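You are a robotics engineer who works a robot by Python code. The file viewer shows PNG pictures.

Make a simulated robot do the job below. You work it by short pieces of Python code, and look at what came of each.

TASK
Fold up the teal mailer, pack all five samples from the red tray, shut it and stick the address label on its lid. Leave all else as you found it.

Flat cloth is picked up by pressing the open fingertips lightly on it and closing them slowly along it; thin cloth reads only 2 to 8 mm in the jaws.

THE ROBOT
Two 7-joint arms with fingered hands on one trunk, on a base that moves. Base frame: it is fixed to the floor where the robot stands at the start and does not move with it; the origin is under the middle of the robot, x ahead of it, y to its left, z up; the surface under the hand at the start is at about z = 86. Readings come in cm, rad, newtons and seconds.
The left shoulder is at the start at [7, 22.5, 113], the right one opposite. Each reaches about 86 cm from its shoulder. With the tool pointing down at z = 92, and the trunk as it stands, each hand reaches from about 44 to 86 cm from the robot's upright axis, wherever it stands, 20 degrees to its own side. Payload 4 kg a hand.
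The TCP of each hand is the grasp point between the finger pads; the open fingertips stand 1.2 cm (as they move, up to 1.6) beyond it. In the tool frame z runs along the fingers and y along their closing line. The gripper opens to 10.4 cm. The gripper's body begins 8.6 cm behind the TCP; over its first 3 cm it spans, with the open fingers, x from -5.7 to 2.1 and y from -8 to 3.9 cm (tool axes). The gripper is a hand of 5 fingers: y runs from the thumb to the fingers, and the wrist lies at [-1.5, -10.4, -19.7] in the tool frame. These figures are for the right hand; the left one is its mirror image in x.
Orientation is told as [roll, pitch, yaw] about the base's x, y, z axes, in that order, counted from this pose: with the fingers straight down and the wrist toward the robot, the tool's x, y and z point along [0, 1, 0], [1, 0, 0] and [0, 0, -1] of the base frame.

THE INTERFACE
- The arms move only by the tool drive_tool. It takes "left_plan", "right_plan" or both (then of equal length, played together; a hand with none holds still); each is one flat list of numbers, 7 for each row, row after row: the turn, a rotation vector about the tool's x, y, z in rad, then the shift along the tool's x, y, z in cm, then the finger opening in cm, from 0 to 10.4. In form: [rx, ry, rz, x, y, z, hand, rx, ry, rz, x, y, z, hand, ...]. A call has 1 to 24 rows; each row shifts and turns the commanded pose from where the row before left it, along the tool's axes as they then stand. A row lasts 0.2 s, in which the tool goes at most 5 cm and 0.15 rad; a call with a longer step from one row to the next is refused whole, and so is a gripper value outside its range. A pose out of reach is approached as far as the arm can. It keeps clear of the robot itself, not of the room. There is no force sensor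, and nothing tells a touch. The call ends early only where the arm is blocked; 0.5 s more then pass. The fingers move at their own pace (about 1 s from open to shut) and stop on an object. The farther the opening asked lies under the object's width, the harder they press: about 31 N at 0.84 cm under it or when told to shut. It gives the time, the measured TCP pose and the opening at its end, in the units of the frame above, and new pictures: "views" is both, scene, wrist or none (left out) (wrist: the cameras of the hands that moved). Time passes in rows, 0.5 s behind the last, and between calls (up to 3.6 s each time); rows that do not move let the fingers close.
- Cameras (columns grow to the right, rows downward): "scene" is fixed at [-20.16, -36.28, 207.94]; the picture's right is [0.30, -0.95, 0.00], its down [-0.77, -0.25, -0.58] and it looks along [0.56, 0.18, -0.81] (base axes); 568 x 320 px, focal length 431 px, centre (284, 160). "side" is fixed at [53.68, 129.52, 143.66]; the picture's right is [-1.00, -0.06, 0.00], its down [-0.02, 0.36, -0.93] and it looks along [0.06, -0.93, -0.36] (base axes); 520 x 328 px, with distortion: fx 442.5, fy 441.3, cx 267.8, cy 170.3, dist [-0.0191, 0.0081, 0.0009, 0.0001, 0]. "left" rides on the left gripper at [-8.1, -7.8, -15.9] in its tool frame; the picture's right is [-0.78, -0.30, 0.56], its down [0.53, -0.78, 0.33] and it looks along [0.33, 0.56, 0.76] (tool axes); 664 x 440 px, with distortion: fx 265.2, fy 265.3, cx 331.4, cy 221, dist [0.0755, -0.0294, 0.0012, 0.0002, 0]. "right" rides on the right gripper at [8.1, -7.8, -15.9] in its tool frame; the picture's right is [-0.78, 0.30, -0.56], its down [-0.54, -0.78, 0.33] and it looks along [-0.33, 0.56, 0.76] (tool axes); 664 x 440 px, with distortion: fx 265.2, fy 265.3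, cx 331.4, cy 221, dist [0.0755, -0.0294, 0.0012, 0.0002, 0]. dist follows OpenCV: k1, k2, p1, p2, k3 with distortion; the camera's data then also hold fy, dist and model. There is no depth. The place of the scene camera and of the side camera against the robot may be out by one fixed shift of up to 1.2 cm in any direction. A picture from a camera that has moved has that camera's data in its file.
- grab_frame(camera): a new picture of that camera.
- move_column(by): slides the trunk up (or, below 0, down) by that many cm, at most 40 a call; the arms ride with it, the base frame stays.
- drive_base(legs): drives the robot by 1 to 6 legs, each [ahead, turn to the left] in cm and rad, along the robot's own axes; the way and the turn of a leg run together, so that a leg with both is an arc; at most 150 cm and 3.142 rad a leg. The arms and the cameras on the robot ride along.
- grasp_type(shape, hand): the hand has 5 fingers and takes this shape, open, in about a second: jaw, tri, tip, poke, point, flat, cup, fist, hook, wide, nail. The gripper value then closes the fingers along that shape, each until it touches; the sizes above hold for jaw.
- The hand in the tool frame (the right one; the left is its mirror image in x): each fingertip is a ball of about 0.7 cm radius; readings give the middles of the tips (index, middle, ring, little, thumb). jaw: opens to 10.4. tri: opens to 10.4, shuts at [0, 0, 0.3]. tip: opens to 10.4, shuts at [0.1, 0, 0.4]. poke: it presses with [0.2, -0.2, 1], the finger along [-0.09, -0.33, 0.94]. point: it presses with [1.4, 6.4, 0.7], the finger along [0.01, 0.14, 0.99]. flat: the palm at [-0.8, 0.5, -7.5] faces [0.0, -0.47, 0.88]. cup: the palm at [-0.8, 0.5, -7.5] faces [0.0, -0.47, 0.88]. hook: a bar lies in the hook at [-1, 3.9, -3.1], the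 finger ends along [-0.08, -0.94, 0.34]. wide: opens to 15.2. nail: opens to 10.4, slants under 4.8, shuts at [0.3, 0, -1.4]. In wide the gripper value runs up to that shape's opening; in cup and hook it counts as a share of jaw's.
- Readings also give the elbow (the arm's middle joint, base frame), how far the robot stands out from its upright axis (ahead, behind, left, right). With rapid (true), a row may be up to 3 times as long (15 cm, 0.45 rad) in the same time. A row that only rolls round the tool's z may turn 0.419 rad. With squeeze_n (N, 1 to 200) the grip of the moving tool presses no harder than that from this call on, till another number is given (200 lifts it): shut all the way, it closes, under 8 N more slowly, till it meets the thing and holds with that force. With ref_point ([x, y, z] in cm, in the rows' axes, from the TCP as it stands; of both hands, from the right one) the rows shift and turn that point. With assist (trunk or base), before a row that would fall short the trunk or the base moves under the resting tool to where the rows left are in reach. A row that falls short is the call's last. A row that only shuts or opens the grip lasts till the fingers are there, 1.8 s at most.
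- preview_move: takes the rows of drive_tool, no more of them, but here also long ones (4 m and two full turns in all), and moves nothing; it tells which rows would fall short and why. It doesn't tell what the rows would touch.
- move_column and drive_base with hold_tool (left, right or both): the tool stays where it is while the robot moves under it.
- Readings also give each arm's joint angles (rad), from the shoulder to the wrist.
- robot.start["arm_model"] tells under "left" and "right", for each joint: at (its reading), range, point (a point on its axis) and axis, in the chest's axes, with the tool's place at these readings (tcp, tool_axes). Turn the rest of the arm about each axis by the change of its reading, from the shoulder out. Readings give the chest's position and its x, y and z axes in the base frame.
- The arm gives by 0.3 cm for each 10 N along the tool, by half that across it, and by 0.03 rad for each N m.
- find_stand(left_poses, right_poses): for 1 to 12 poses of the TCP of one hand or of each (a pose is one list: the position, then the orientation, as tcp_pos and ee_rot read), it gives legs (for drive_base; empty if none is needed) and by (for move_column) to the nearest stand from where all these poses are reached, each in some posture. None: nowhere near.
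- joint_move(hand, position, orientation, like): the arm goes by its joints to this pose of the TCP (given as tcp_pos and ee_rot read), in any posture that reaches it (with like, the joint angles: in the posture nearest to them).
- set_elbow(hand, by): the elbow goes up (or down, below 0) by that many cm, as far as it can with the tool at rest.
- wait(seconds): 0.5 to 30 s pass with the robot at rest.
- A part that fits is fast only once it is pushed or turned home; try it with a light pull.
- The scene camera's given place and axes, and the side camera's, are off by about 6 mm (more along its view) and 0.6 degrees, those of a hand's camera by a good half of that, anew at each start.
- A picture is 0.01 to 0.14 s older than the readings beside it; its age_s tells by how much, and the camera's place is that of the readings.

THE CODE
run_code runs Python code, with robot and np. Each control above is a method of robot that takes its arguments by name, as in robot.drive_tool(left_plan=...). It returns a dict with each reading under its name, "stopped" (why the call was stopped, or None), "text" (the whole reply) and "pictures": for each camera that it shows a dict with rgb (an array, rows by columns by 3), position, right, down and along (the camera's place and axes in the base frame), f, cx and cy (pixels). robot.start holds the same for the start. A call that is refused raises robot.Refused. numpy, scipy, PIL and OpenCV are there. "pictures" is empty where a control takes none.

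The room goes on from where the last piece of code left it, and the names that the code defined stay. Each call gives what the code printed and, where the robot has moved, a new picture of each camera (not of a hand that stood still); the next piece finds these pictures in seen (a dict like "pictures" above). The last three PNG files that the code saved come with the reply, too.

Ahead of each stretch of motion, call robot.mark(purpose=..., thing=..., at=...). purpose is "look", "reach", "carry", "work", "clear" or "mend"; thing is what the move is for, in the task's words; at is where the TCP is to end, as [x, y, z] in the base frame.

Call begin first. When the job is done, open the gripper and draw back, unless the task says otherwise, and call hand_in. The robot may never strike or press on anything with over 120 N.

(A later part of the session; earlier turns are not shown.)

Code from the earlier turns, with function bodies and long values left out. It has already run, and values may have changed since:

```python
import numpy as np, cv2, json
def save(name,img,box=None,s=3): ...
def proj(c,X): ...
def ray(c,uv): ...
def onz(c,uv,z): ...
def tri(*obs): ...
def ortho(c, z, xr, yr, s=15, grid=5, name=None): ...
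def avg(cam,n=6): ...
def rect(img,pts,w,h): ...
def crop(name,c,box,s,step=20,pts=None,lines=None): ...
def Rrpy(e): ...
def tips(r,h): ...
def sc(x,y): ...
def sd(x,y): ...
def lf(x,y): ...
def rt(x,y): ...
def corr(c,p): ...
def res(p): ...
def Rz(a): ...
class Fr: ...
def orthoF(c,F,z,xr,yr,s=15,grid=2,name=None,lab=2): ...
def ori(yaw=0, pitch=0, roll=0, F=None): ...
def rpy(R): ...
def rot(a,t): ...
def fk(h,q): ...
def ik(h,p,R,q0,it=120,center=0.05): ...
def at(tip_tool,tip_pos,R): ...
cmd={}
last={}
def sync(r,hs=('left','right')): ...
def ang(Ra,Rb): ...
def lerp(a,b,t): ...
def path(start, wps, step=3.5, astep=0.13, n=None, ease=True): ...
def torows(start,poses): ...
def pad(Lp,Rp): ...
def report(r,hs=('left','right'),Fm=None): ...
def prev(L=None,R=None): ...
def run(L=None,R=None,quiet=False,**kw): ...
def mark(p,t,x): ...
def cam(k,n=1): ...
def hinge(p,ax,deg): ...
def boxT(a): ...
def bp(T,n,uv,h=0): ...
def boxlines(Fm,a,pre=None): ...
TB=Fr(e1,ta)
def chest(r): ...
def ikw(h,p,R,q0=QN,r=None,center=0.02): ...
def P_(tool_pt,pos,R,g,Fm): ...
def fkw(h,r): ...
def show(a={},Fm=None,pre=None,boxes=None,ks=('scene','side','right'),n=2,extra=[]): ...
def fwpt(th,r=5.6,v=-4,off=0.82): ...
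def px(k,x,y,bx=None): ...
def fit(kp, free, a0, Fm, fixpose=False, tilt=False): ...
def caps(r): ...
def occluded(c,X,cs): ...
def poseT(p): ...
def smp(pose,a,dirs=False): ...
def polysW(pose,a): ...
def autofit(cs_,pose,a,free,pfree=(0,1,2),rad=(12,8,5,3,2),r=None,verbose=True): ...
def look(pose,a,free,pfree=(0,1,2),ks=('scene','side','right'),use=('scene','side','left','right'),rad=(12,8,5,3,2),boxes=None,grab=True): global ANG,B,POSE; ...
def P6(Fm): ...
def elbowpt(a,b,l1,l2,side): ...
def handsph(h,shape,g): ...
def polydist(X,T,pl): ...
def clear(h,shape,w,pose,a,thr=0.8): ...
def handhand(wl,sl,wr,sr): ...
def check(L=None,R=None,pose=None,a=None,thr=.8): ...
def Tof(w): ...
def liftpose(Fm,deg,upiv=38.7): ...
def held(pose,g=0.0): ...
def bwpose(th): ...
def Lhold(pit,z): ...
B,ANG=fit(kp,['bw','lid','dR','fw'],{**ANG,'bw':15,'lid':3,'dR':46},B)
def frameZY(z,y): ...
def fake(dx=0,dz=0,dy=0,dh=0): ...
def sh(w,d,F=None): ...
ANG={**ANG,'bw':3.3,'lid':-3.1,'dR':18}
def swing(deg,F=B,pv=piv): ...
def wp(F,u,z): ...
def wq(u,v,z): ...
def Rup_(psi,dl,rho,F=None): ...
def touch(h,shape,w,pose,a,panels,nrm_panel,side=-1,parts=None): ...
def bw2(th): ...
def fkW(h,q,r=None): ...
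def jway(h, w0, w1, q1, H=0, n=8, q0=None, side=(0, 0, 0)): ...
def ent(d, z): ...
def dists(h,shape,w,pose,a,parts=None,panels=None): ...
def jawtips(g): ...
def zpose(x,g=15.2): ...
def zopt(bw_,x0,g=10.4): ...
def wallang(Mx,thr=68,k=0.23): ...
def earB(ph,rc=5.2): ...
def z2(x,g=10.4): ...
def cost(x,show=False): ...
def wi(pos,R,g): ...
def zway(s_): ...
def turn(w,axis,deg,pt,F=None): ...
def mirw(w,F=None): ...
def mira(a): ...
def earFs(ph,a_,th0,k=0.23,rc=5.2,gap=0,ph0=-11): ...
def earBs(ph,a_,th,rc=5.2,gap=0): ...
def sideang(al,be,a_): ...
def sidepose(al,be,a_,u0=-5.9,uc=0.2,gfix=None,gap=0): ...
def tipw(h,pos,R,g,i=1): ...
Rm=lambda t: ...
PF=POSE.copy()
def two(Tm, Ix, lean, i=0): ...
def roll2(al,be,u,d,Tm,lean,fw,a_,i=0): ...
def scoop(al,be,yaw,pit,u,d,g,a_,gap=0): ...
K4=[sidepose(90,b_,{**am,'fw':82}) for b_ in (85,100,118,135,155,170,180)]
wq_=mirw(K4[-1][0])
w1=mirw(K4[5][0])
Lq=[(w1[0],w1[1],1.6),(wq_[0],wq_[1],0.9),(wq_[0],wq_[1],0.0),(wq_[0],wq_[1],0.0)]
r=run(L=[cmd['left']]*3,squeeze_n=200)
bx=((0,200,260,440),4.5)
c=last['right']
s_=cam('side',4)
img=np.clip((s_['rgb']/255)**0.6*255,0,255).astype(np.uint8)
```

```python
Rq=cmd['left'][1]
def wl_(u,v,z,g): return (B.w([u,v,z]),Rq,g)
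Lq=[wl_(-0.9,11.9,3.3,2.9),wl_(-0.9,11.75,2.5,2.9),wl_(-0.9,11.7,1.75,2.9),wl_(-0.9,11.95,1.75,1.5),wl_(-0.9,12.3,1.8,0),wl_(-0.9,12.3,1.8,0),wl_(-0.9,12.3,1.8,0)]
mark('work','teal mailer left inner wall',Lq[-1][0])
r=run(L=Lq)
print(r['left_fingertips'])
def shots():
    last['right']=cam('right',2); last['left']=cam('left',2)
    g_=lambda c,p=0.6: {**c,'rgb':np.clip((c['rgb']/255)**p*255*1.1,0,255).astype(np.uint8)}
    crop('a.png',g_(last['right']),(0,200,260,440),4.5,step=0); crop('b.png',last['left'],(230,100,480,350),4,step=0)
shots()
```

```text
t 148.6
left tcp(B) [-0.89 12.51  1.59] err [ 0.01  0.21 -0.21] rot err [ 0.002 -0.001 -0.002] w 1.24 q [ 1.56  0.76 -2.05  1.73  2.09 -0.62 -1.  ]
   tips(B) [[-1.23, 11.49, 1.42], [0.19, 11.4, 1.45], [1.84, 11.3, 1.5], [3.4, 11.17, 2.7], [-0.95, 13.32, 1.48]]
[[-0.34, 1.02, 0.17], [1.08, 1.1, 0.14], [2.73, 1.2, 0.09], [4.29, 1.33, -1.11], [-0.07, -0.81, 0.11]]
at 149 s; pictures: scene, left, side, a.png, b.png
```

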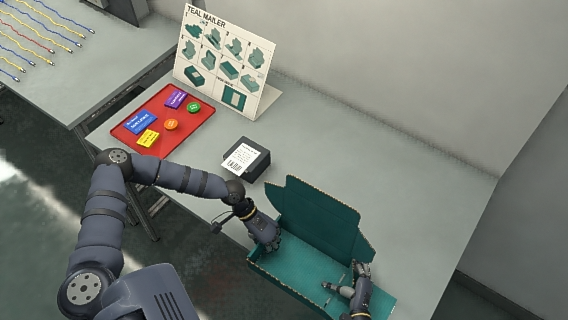

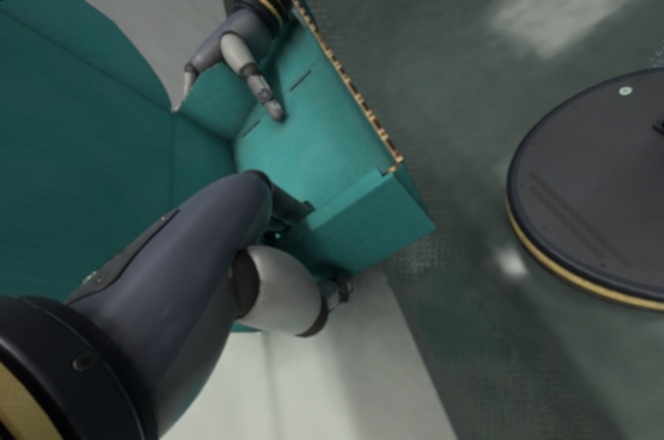

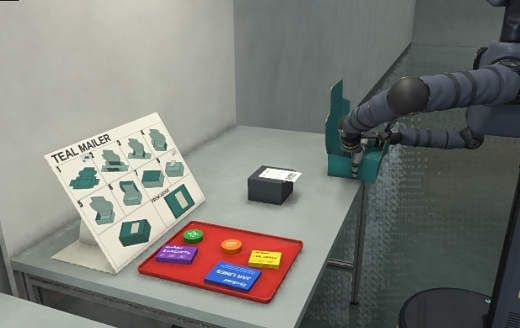

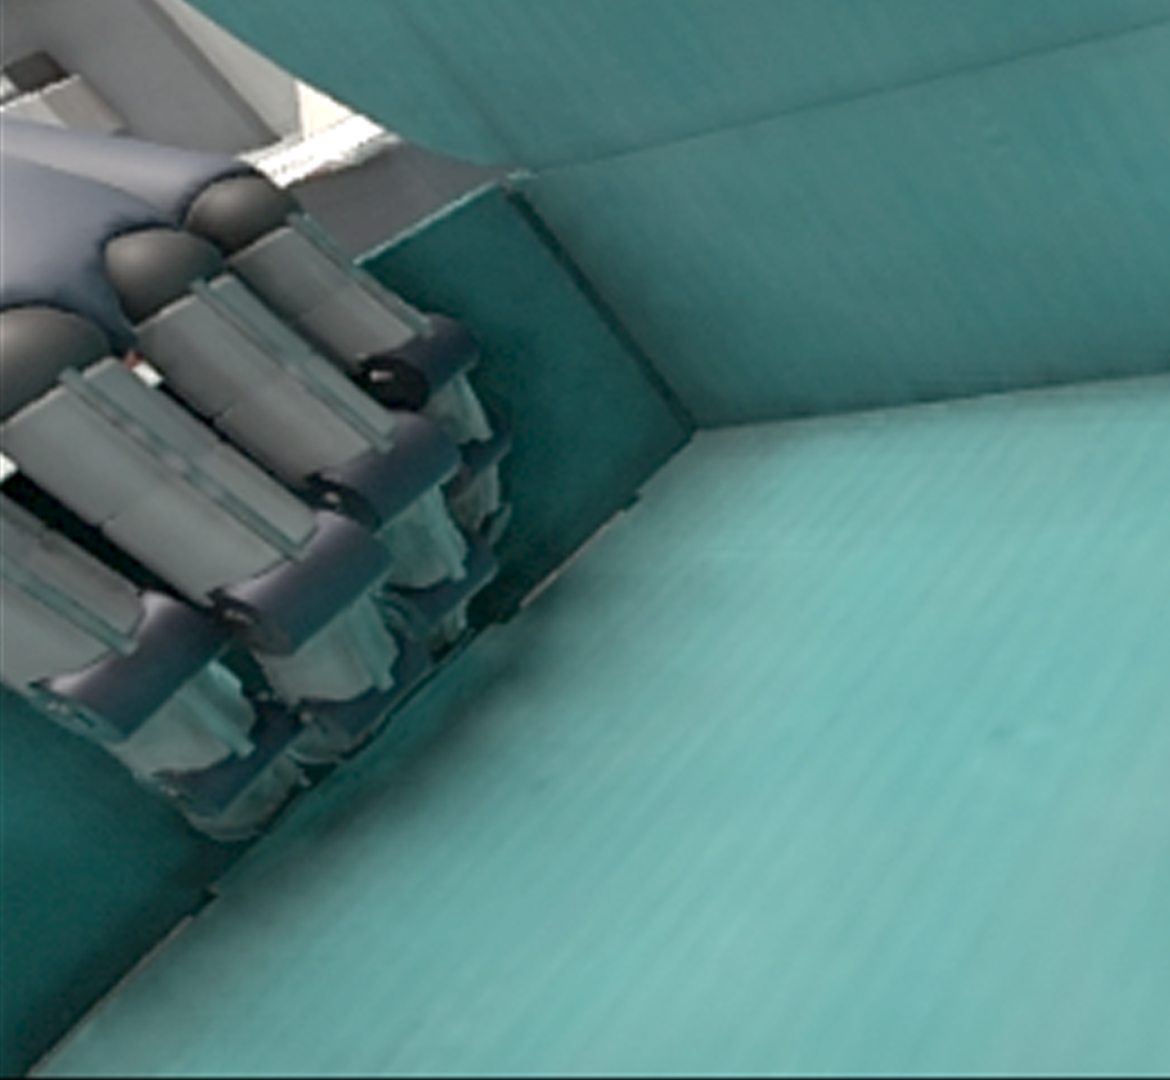

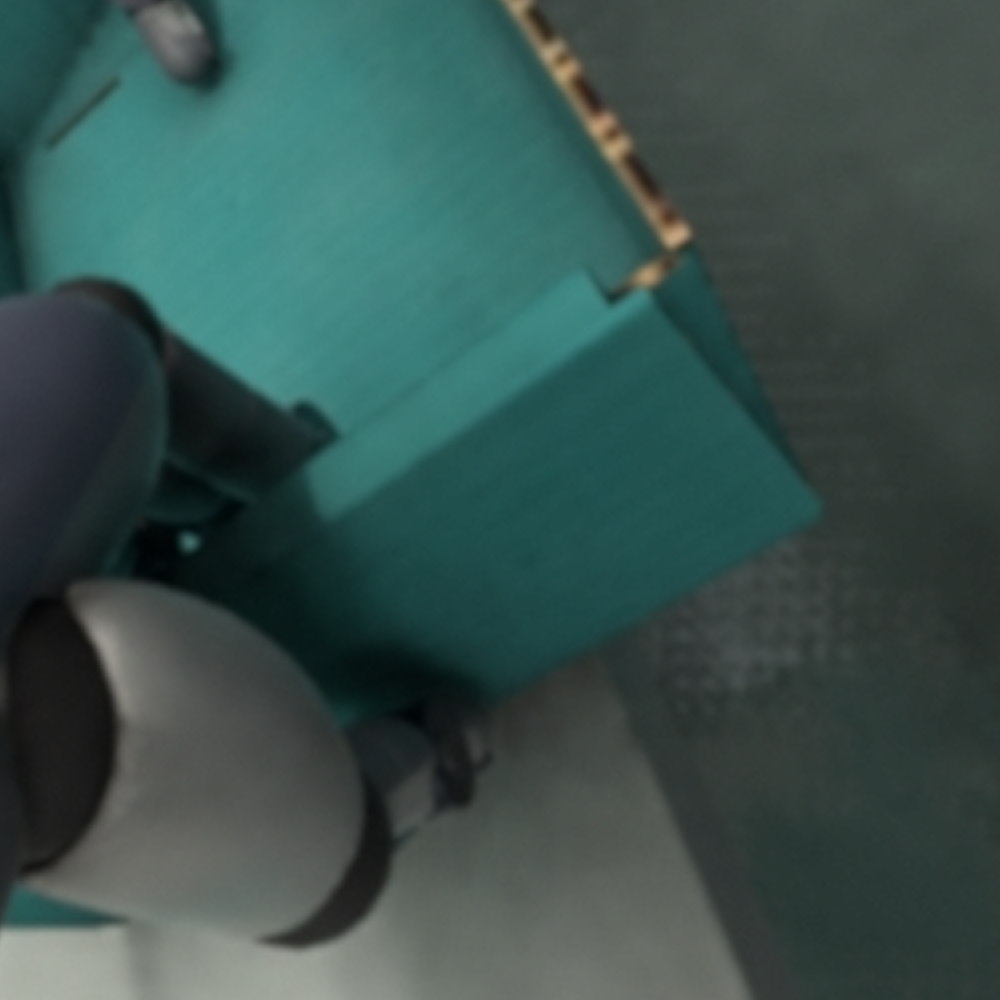

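```python
print(r['text'])
c=cam('right',6); g_=lambda c,p=0.6: {**c,'rgb':np.clip((c['rgb']/255)**p*255*1.1,0,255).astype(np.uint8)}
crop('a.png',g_(c),(85,280,175,355),13,step=0); crop('b.png',g_(c),(0,375,70,440),14,step=0)
bx=((0,200,260,440),4.5)
for nm,(x,y) in dict(s1a=(522,607),s1b=(622,513),slotend=(640,497),s2b=(192,915),slot2=(214,895),corner=(693,432)).items():
    print(nm,B.l(onz(c,px('right',x,y,bx),86.25)).round(2))
```

```text
time_s: 148.6
left_tcp_pos: [32.72, -13.92, 87.59]
left_ee_rot: [0.001, 0.002, -1.845]
left_gripper_width: 1.24
left_shape: jaw
left_fingertips: [[-0.34, 1.02, 0.17], [1.08, 1.1, 0.14], [2.73, 1.2, 0.09], [4.29, 1.33, -1.11], [-0.07, -0.81, 0.11]]
left_joint angles: [1.557, 0.764, -2.054, 1.728, 2.086, -0.616, -0.998]
left_elbow: [27.03, 21.41, 121.93]
right_tcp_pos: [32.98, -37.82, 88.23]
right_ee_rot: [1.12, -0.335, -0.49]
right_gripper_width: 10.06
right_shape: jaw
right_fingertips: [[0.57, 4.97, 0.55], [-1.1, 5.88, 0.42], [-2.8, 5.88, -0.03], [-4.35, 5.74, -1.94], [1.05, -6.15, 0.09]]
right_joint angles: [-0.038, 0.353, -0.209, 1.737, 1.424, -0.389, -0.073]
right_elbow: [-17.05, -46.98, 92.18]
left joints allow a turn about the tool's z of: [2.618, -0.175]
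trunk travel left (down, up): [-72.5, 21.5]
robot x, y, heading: [-15.64, -12.79, -0.275]
stands out: [60.7, 27.0, 52.0, 40.2]
chest position: [-15.81, -12.4, 123.24]
chest axes: [[0.962, -0.273, 0.0017], [0.273, 0.962, -0.0007], [-0.0015, 0.0011, 1.0]]
s1a [ 3.02 11.33  0.25]
s1b [ 5.43 11.37  0.25]
slotend [ 5.88 11.34  0.25]
s2b [-2.93 11.44  0.25]
slot2 [-2.6  11.41  0.25]
corner [ 7.94 12.04  0.25]
at 149 s; pictures: a.png, b.png
```

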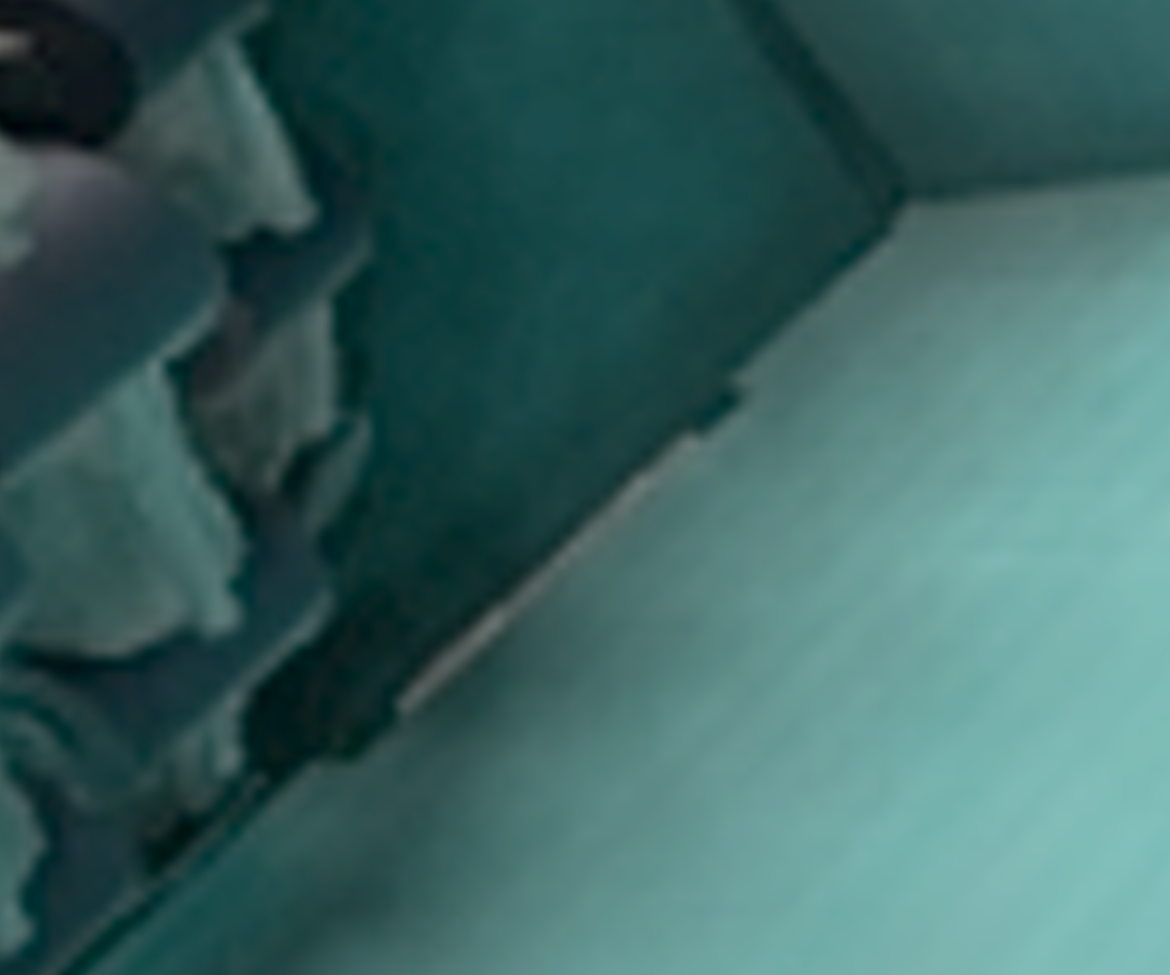

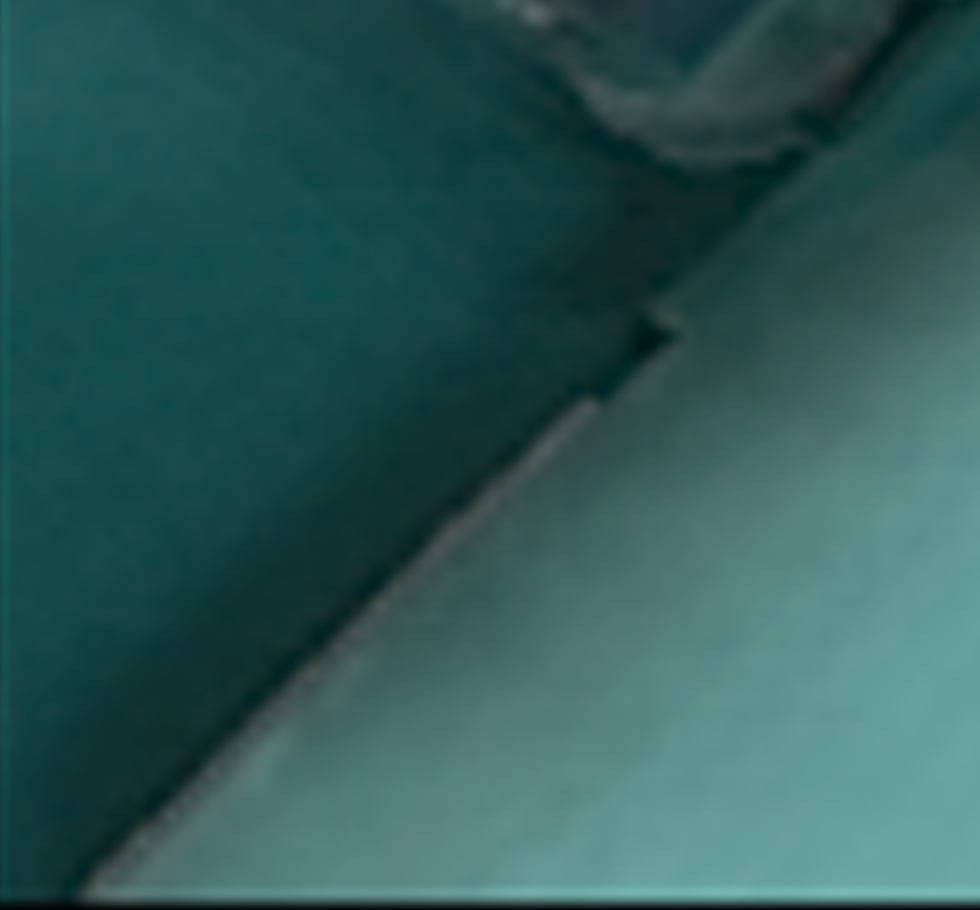

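```python
mark('work','teal mailer left inner wall',B.w([-0.9,12.3,8.5]))
r=run(L=[wl_(-0.9,12.3,1.5,0),wl_(-0.9,12.3,1.42,0),wl_(-0.9,12.3,1.6,2.0),wl_(-0.9,12.3,2.8,3.2),wl_(-0.9,12.3,5.8,3.2),wl_(-0.9,12.3,8.8,3.2),wl_(-0.9,12.3,10.2,3.2)])
look(PF,{**mira(K4[-1][1]),'fw':88,'bw':88},['fw','bw','sL'],ks=('scene','left'))
crop('c.png',g_(last['right']),(0,200,260,440),4.5,step=0)
```

```text
t 150.5
left tcp(B) [-0.94 12.41 10.26] err [-0.04  0.11  0.06] rot err [-0.001 -0.001 -0.001] w 3.23 q [ 1.72  0.82 -2.    1.83  2.11 -0.74 -0.88]
   tips(B) [[-1.58, 10.12, 9.84], [0.19, 10.24, 9.87], [1.75, 10.02, 10.23], [3.25, 9.8, 11.39], [-1.01, 14.92, 10.01]]
pose [ 30.36 -26.    -0.27   0.     0.     0.  ] yaw -15.7 TB [  4.1  -17.32   0.  ] {'fw': '93.9+-1.5', 'bw': '87.3+-0.1', 'sL': '93.7+-0.8'} n [123, 161, 81, 29] med 0.38
at 150 s; pictures: scene, left, side, a.png, b.png, c.png
```

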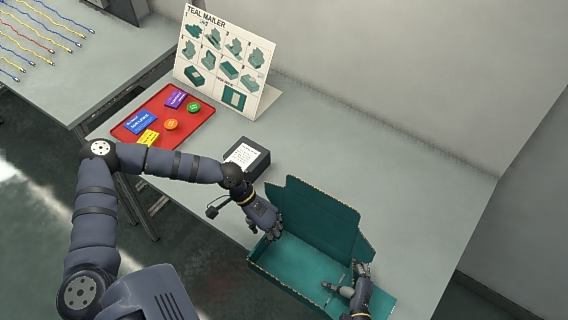

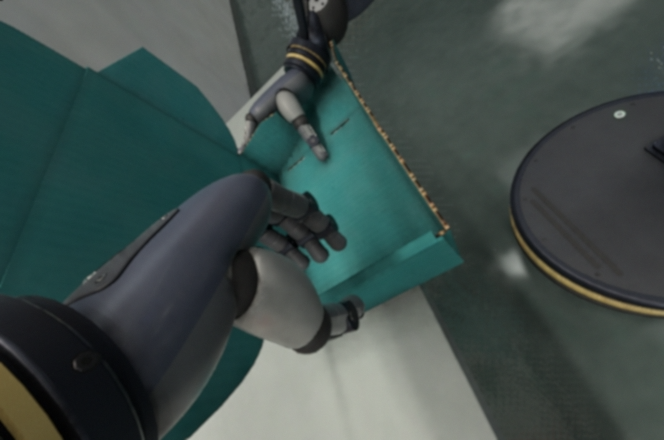

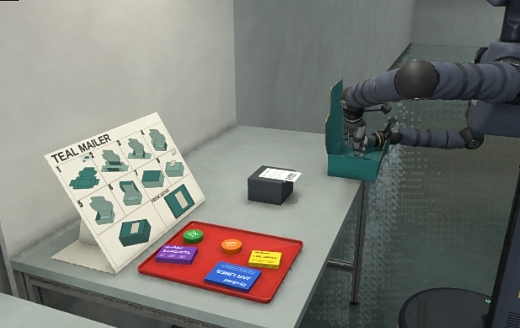

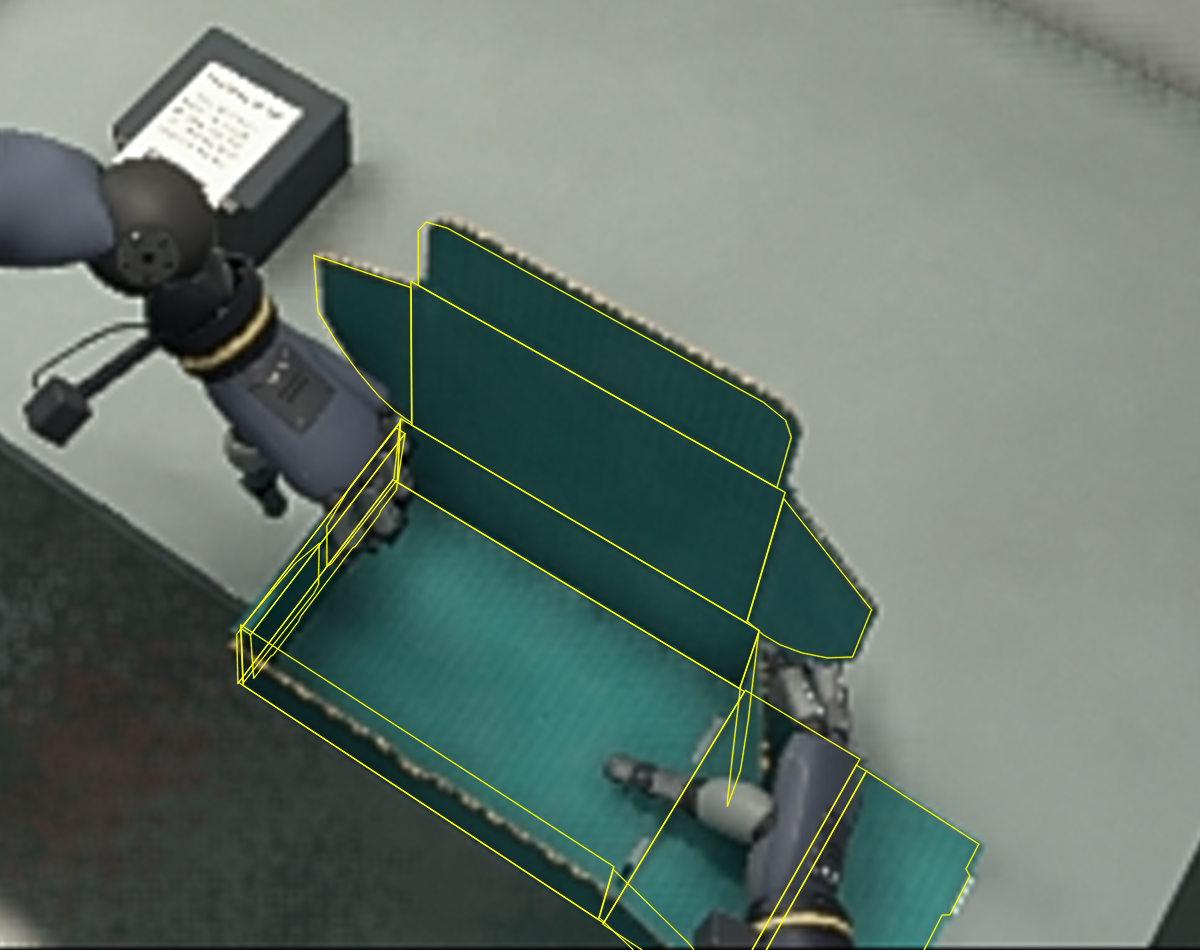

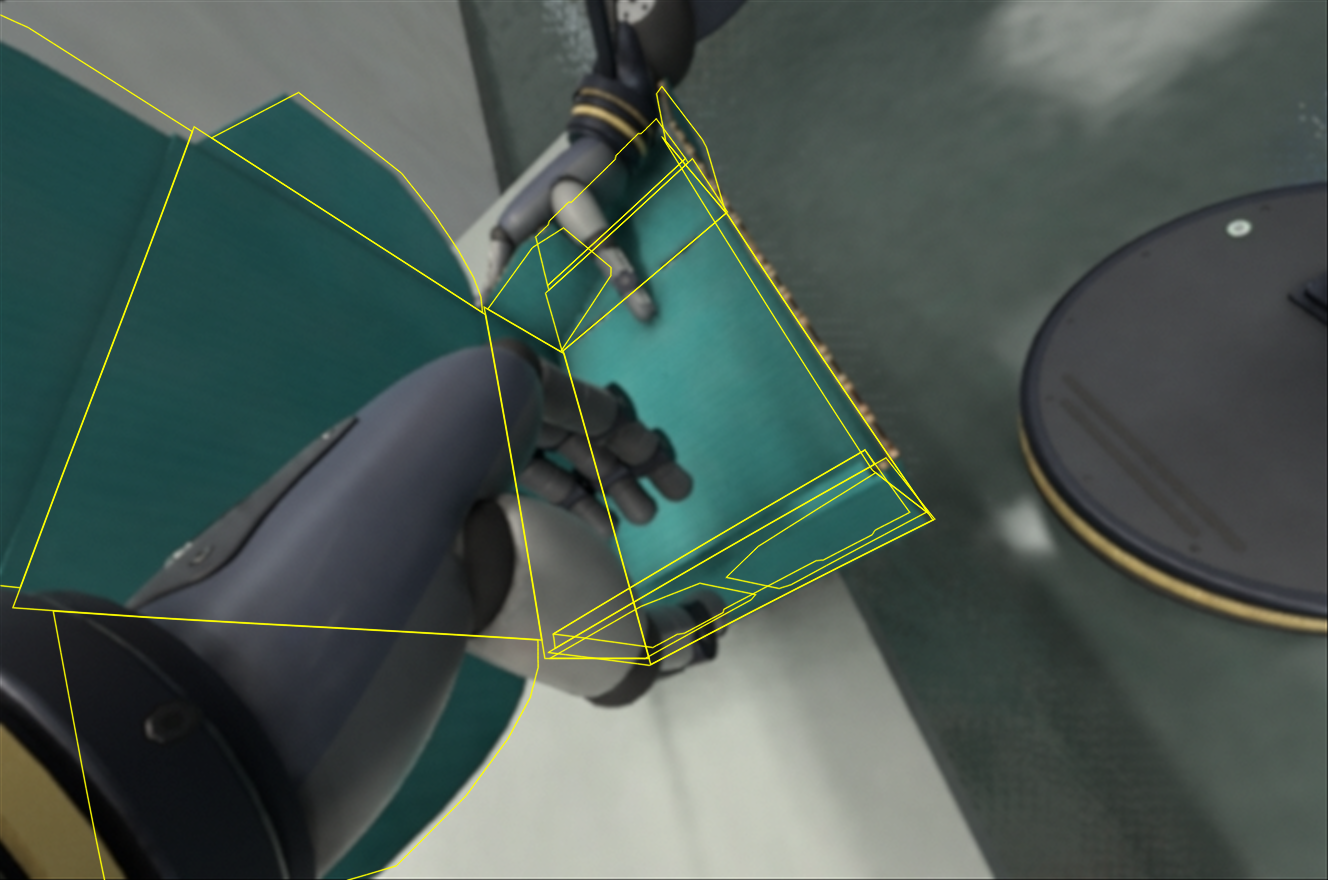

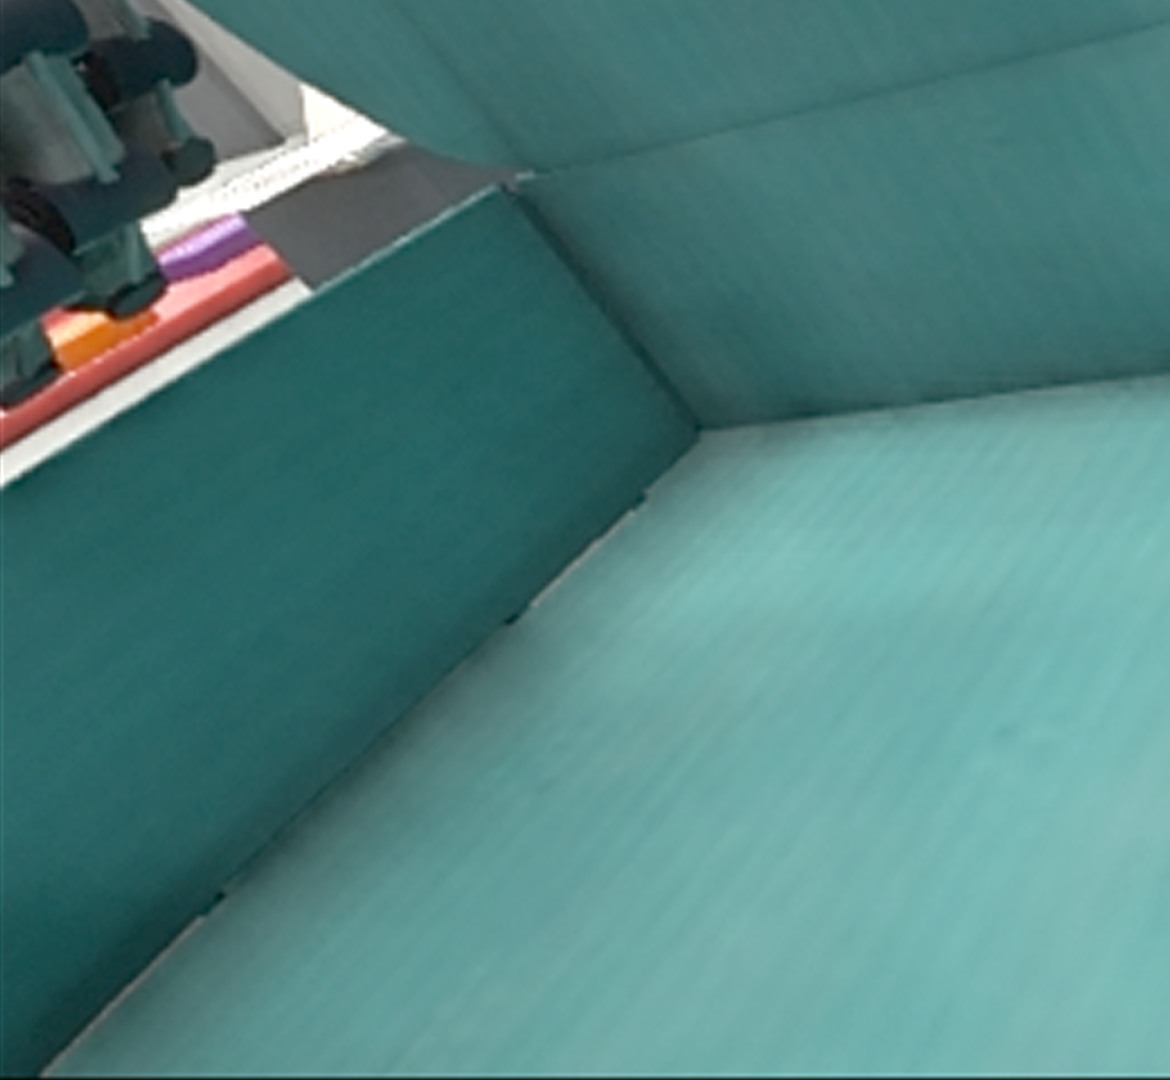

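```python
POSE=PF.copy(); POSE[:2]=(PF[:2]+np.array([B.o[0],B.o[1]]))/2; PF=POSE.copy(); B=Fr([PF[0],PF[1],86],PF[2]); print(TB.l(B.o).round(2),np.degrees(B.a))
ANG={**ANG,'fw':87,'bw':87,'sL':90,'bL':90,'iL':90,'eFL':90,'eBL':90,'lid':3,'dR':16,'eBR':63}
aH={**ANG,'bw':86,'lid':-11}
for uu,rl in ((0.3,-18),(0.3,18),(-0.5,-20),(-0.5,20)):
    R=ori(-90,12,rl,B); J=jawtips(0)*[-1,1,1]; zmin=(J@R.T)[:,2].min(); w=(B.w([uu,5.2,0.92-zmin]),R,0)
    print(uu,rl,B.l(w[0]+J@R.T).round(1).tolist(),clear('left','jaw',w,PF,aH,1.5),ikw('left',w[0],w[1],q0=last['r']['left_joint angles'])[0].round(1))
def quant(Pth,g0,h,i=1):
    # the opening changes by 0 or by 0.35 and more a row; finger i's tip keeps its place
    out=[]; gq=g0
    for k,(p,R,g) in enumerate(Pth):
        if abs(g-gq)>=0.35: gq=g
        out.append((p+R@((jawtips(g)[i]-jawtips(gq)[i])*[0,1,0]),R,gq))
    return out
```

```text
[  4.06 -17.44   0.  ] -15.58711206906167
0.3 -18 [[-0.4, 4.5, 1.6], [1.2, 4.6, 1.1], [2.9, 4.6, 0.9], [4.7, 4.3, 1.5], [0.2, 6.0, 1.8]] {'base': 'ring -0.0', 'bw': 'palm 0.0', 'lid': 'palm 0.0', 'tuck': 'wrist 0.8', 'dL': 'wrist 0.1', 'table': 'ring 0.2'} [ 1.2  0.4 -1.5  1.3  1.8 -1.3 -0.6]
0.3 18 [[-0.2, 4.6, 0.9], [1.5, 4.5, 1.4], [2.9, 4.3, 2.3], [4.0, 3.7, 3.8], [0.4, 6.0, 1.5]] {'base': 'idx -0.0', 'table': 'idx 0.2'} [ 1.2  0.6 -1.6  1.9  1.1 -0.9 -0.4]
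-0.5 -20 [[-1.2, 4.5, 1.7], [0.4, 4.7, 1.1], [2.1, 4.6, 0.9], [3.9, 4.3, 1.5], [-0.6, 6.0, 1.9]] {'base': 'ring -0.0', 'bw': 'palm 0.6', 'lid': 'wrist 0.2', 'tuck': 'wrist 1.0', 'dL': 'wrist 0.2', 'table': 'ring 0.2'} [ 1.2  0.4 -1.5  1.3  1.8 -1.3 -0.6]
-0.5 20 [[-0.9, 4.6, 0.9], [0.7, 4.5, 1.5], [2.1, 4.2, 2.4], [3.1, 3.7, 3.9], [-0.4, 6.0, 1.5]] {'base': 'idx -0.0', 'table': 'idx 0.2'} [ 1.2  0.6 -1.6  1.9  1.  -0.9 -0.3]
at 150 s; pictures: none, as the robot has not moved
```

```python
Rq=ori(-90,0,0,B)
L1=[wl_(-0.7,12.35,10.0,1.5),wl_(-0.5,12.35,9.7,0),wl_(-0.5,12.35,9.1,0),wl_(-0.5,12.35,8.5,0),wl_(-0.5,12.35,8.45,0)]
mark('work','teal mailer left inner wall',L1[-1][0])
run(L=L1)
R=ori(-90,14,-20,B); J=jawtips(0)*[-1,1,1]; zmin=(J@R.T)[:,2].min(); LH=(B.w([-0.5,5.2,0.92-zmin]),R,0)
L2=path(cmd['left'],[wl_(-0.6,12.2,10.3,0),(B.w([-1.2,7,9.5]),ori(-90,4,-4,B),0),(B.w([-1.0,5.4,5]),ori(-90,10,-13,B),0),sh(LH,(0,0,0.4))],step=3)+[sh(LH,(0,0,-0.3)),sh(LH,(0,0,-0.8))]
check(L=L2,a=aH,thr=0.6)
if prev(L=L2):
    mark('work','teal mailer base',L2[-1][0])
    run(L=L2)
    look(PF,aH,['bw','lid'],ks=('scene','right','side'))
```

```text
t 152.0
left tcp(B) [-0.52 12.34  8.6 ] err [-0.02 -0.01  0.15] rot err [-0.002 -0.001 -0.001] w 0.0 q [ 1.7   0.8  -2.02  1.8   2.12 -0.72 -0.92]
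   tips(B) [[-1.07, 11.63, 8.16], [0.63, 11.55, 8.2], [2.21, 11.93, 8.46], [3.8, 11.71, 9.81], [-0.57, 13.09, 8.33]]
0 L {} R  mid/th 20.5
1 L {} R  mid/th 19.1
2 L {} R  mid/th 16.9
3 L {} R  mid/th 14.4
4 L {} R  mid/th 11.7
5 L {} R  mid/th 9.9
6 L {'base': 'ring 0.4', 'lid': 'wrist 0.4', 'dL': 'wrist 0.4'} R  mid/th 9.2
7 L {'base': 'ring -0.3', 'bw': 'palm 0.5', 'lid': 'wrist 0.2', 'dL': 'wrist 0.2', 'table': 'ring -0.1'} R  mid/th 8.9
8 L {'base': 'ring -0.8', 'bw': 'palm 0.4', 'lid': 'wrist 0.1', 'dL': 'wrist 0.1', 'table': 'ring -0.6'} R  mid/th 8.7
PREVIEW(9 rows): every row is in reach
left fingertips at the last pose, as now bent (base frame): [[30.4, -21.4, 86.9], [32.0, -21.8, 86.3], [33.6, -21.8, 86.2], [35.4, -22.7, 86.8], [31.4, -20.2, 87.2]]
t 154.3
left tcp(B) [-0.34  4.86  1.57] err [ 0.16 -0.34  0.36] rot err [-0.001 -0.008  0.001] w 0.0 q [ 1.55  0.34 -2.06  1.34  2.25 -0.97 -0.75]
   tips(B) [[-1.3, 4.47, 1.35], [0.62, 4.9, 0.96], [2.3, 5.15, 1.09], [4.08, 4.5, 1.19], [-0.35, 5.01, 1.49]]
pose [ 30.31 -26.12  -0.27   0.     0.     0.  ] yaw -15.6 TB [  4.1  -17.45   0.  ] {'bw': '86.1+-1.2', 'lid': '-3.8+-1.6'} n [116, 141, 10, 18] med 0.32
at 154 s; pictures: scene, left, side, a.png, b.png, c.png
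```

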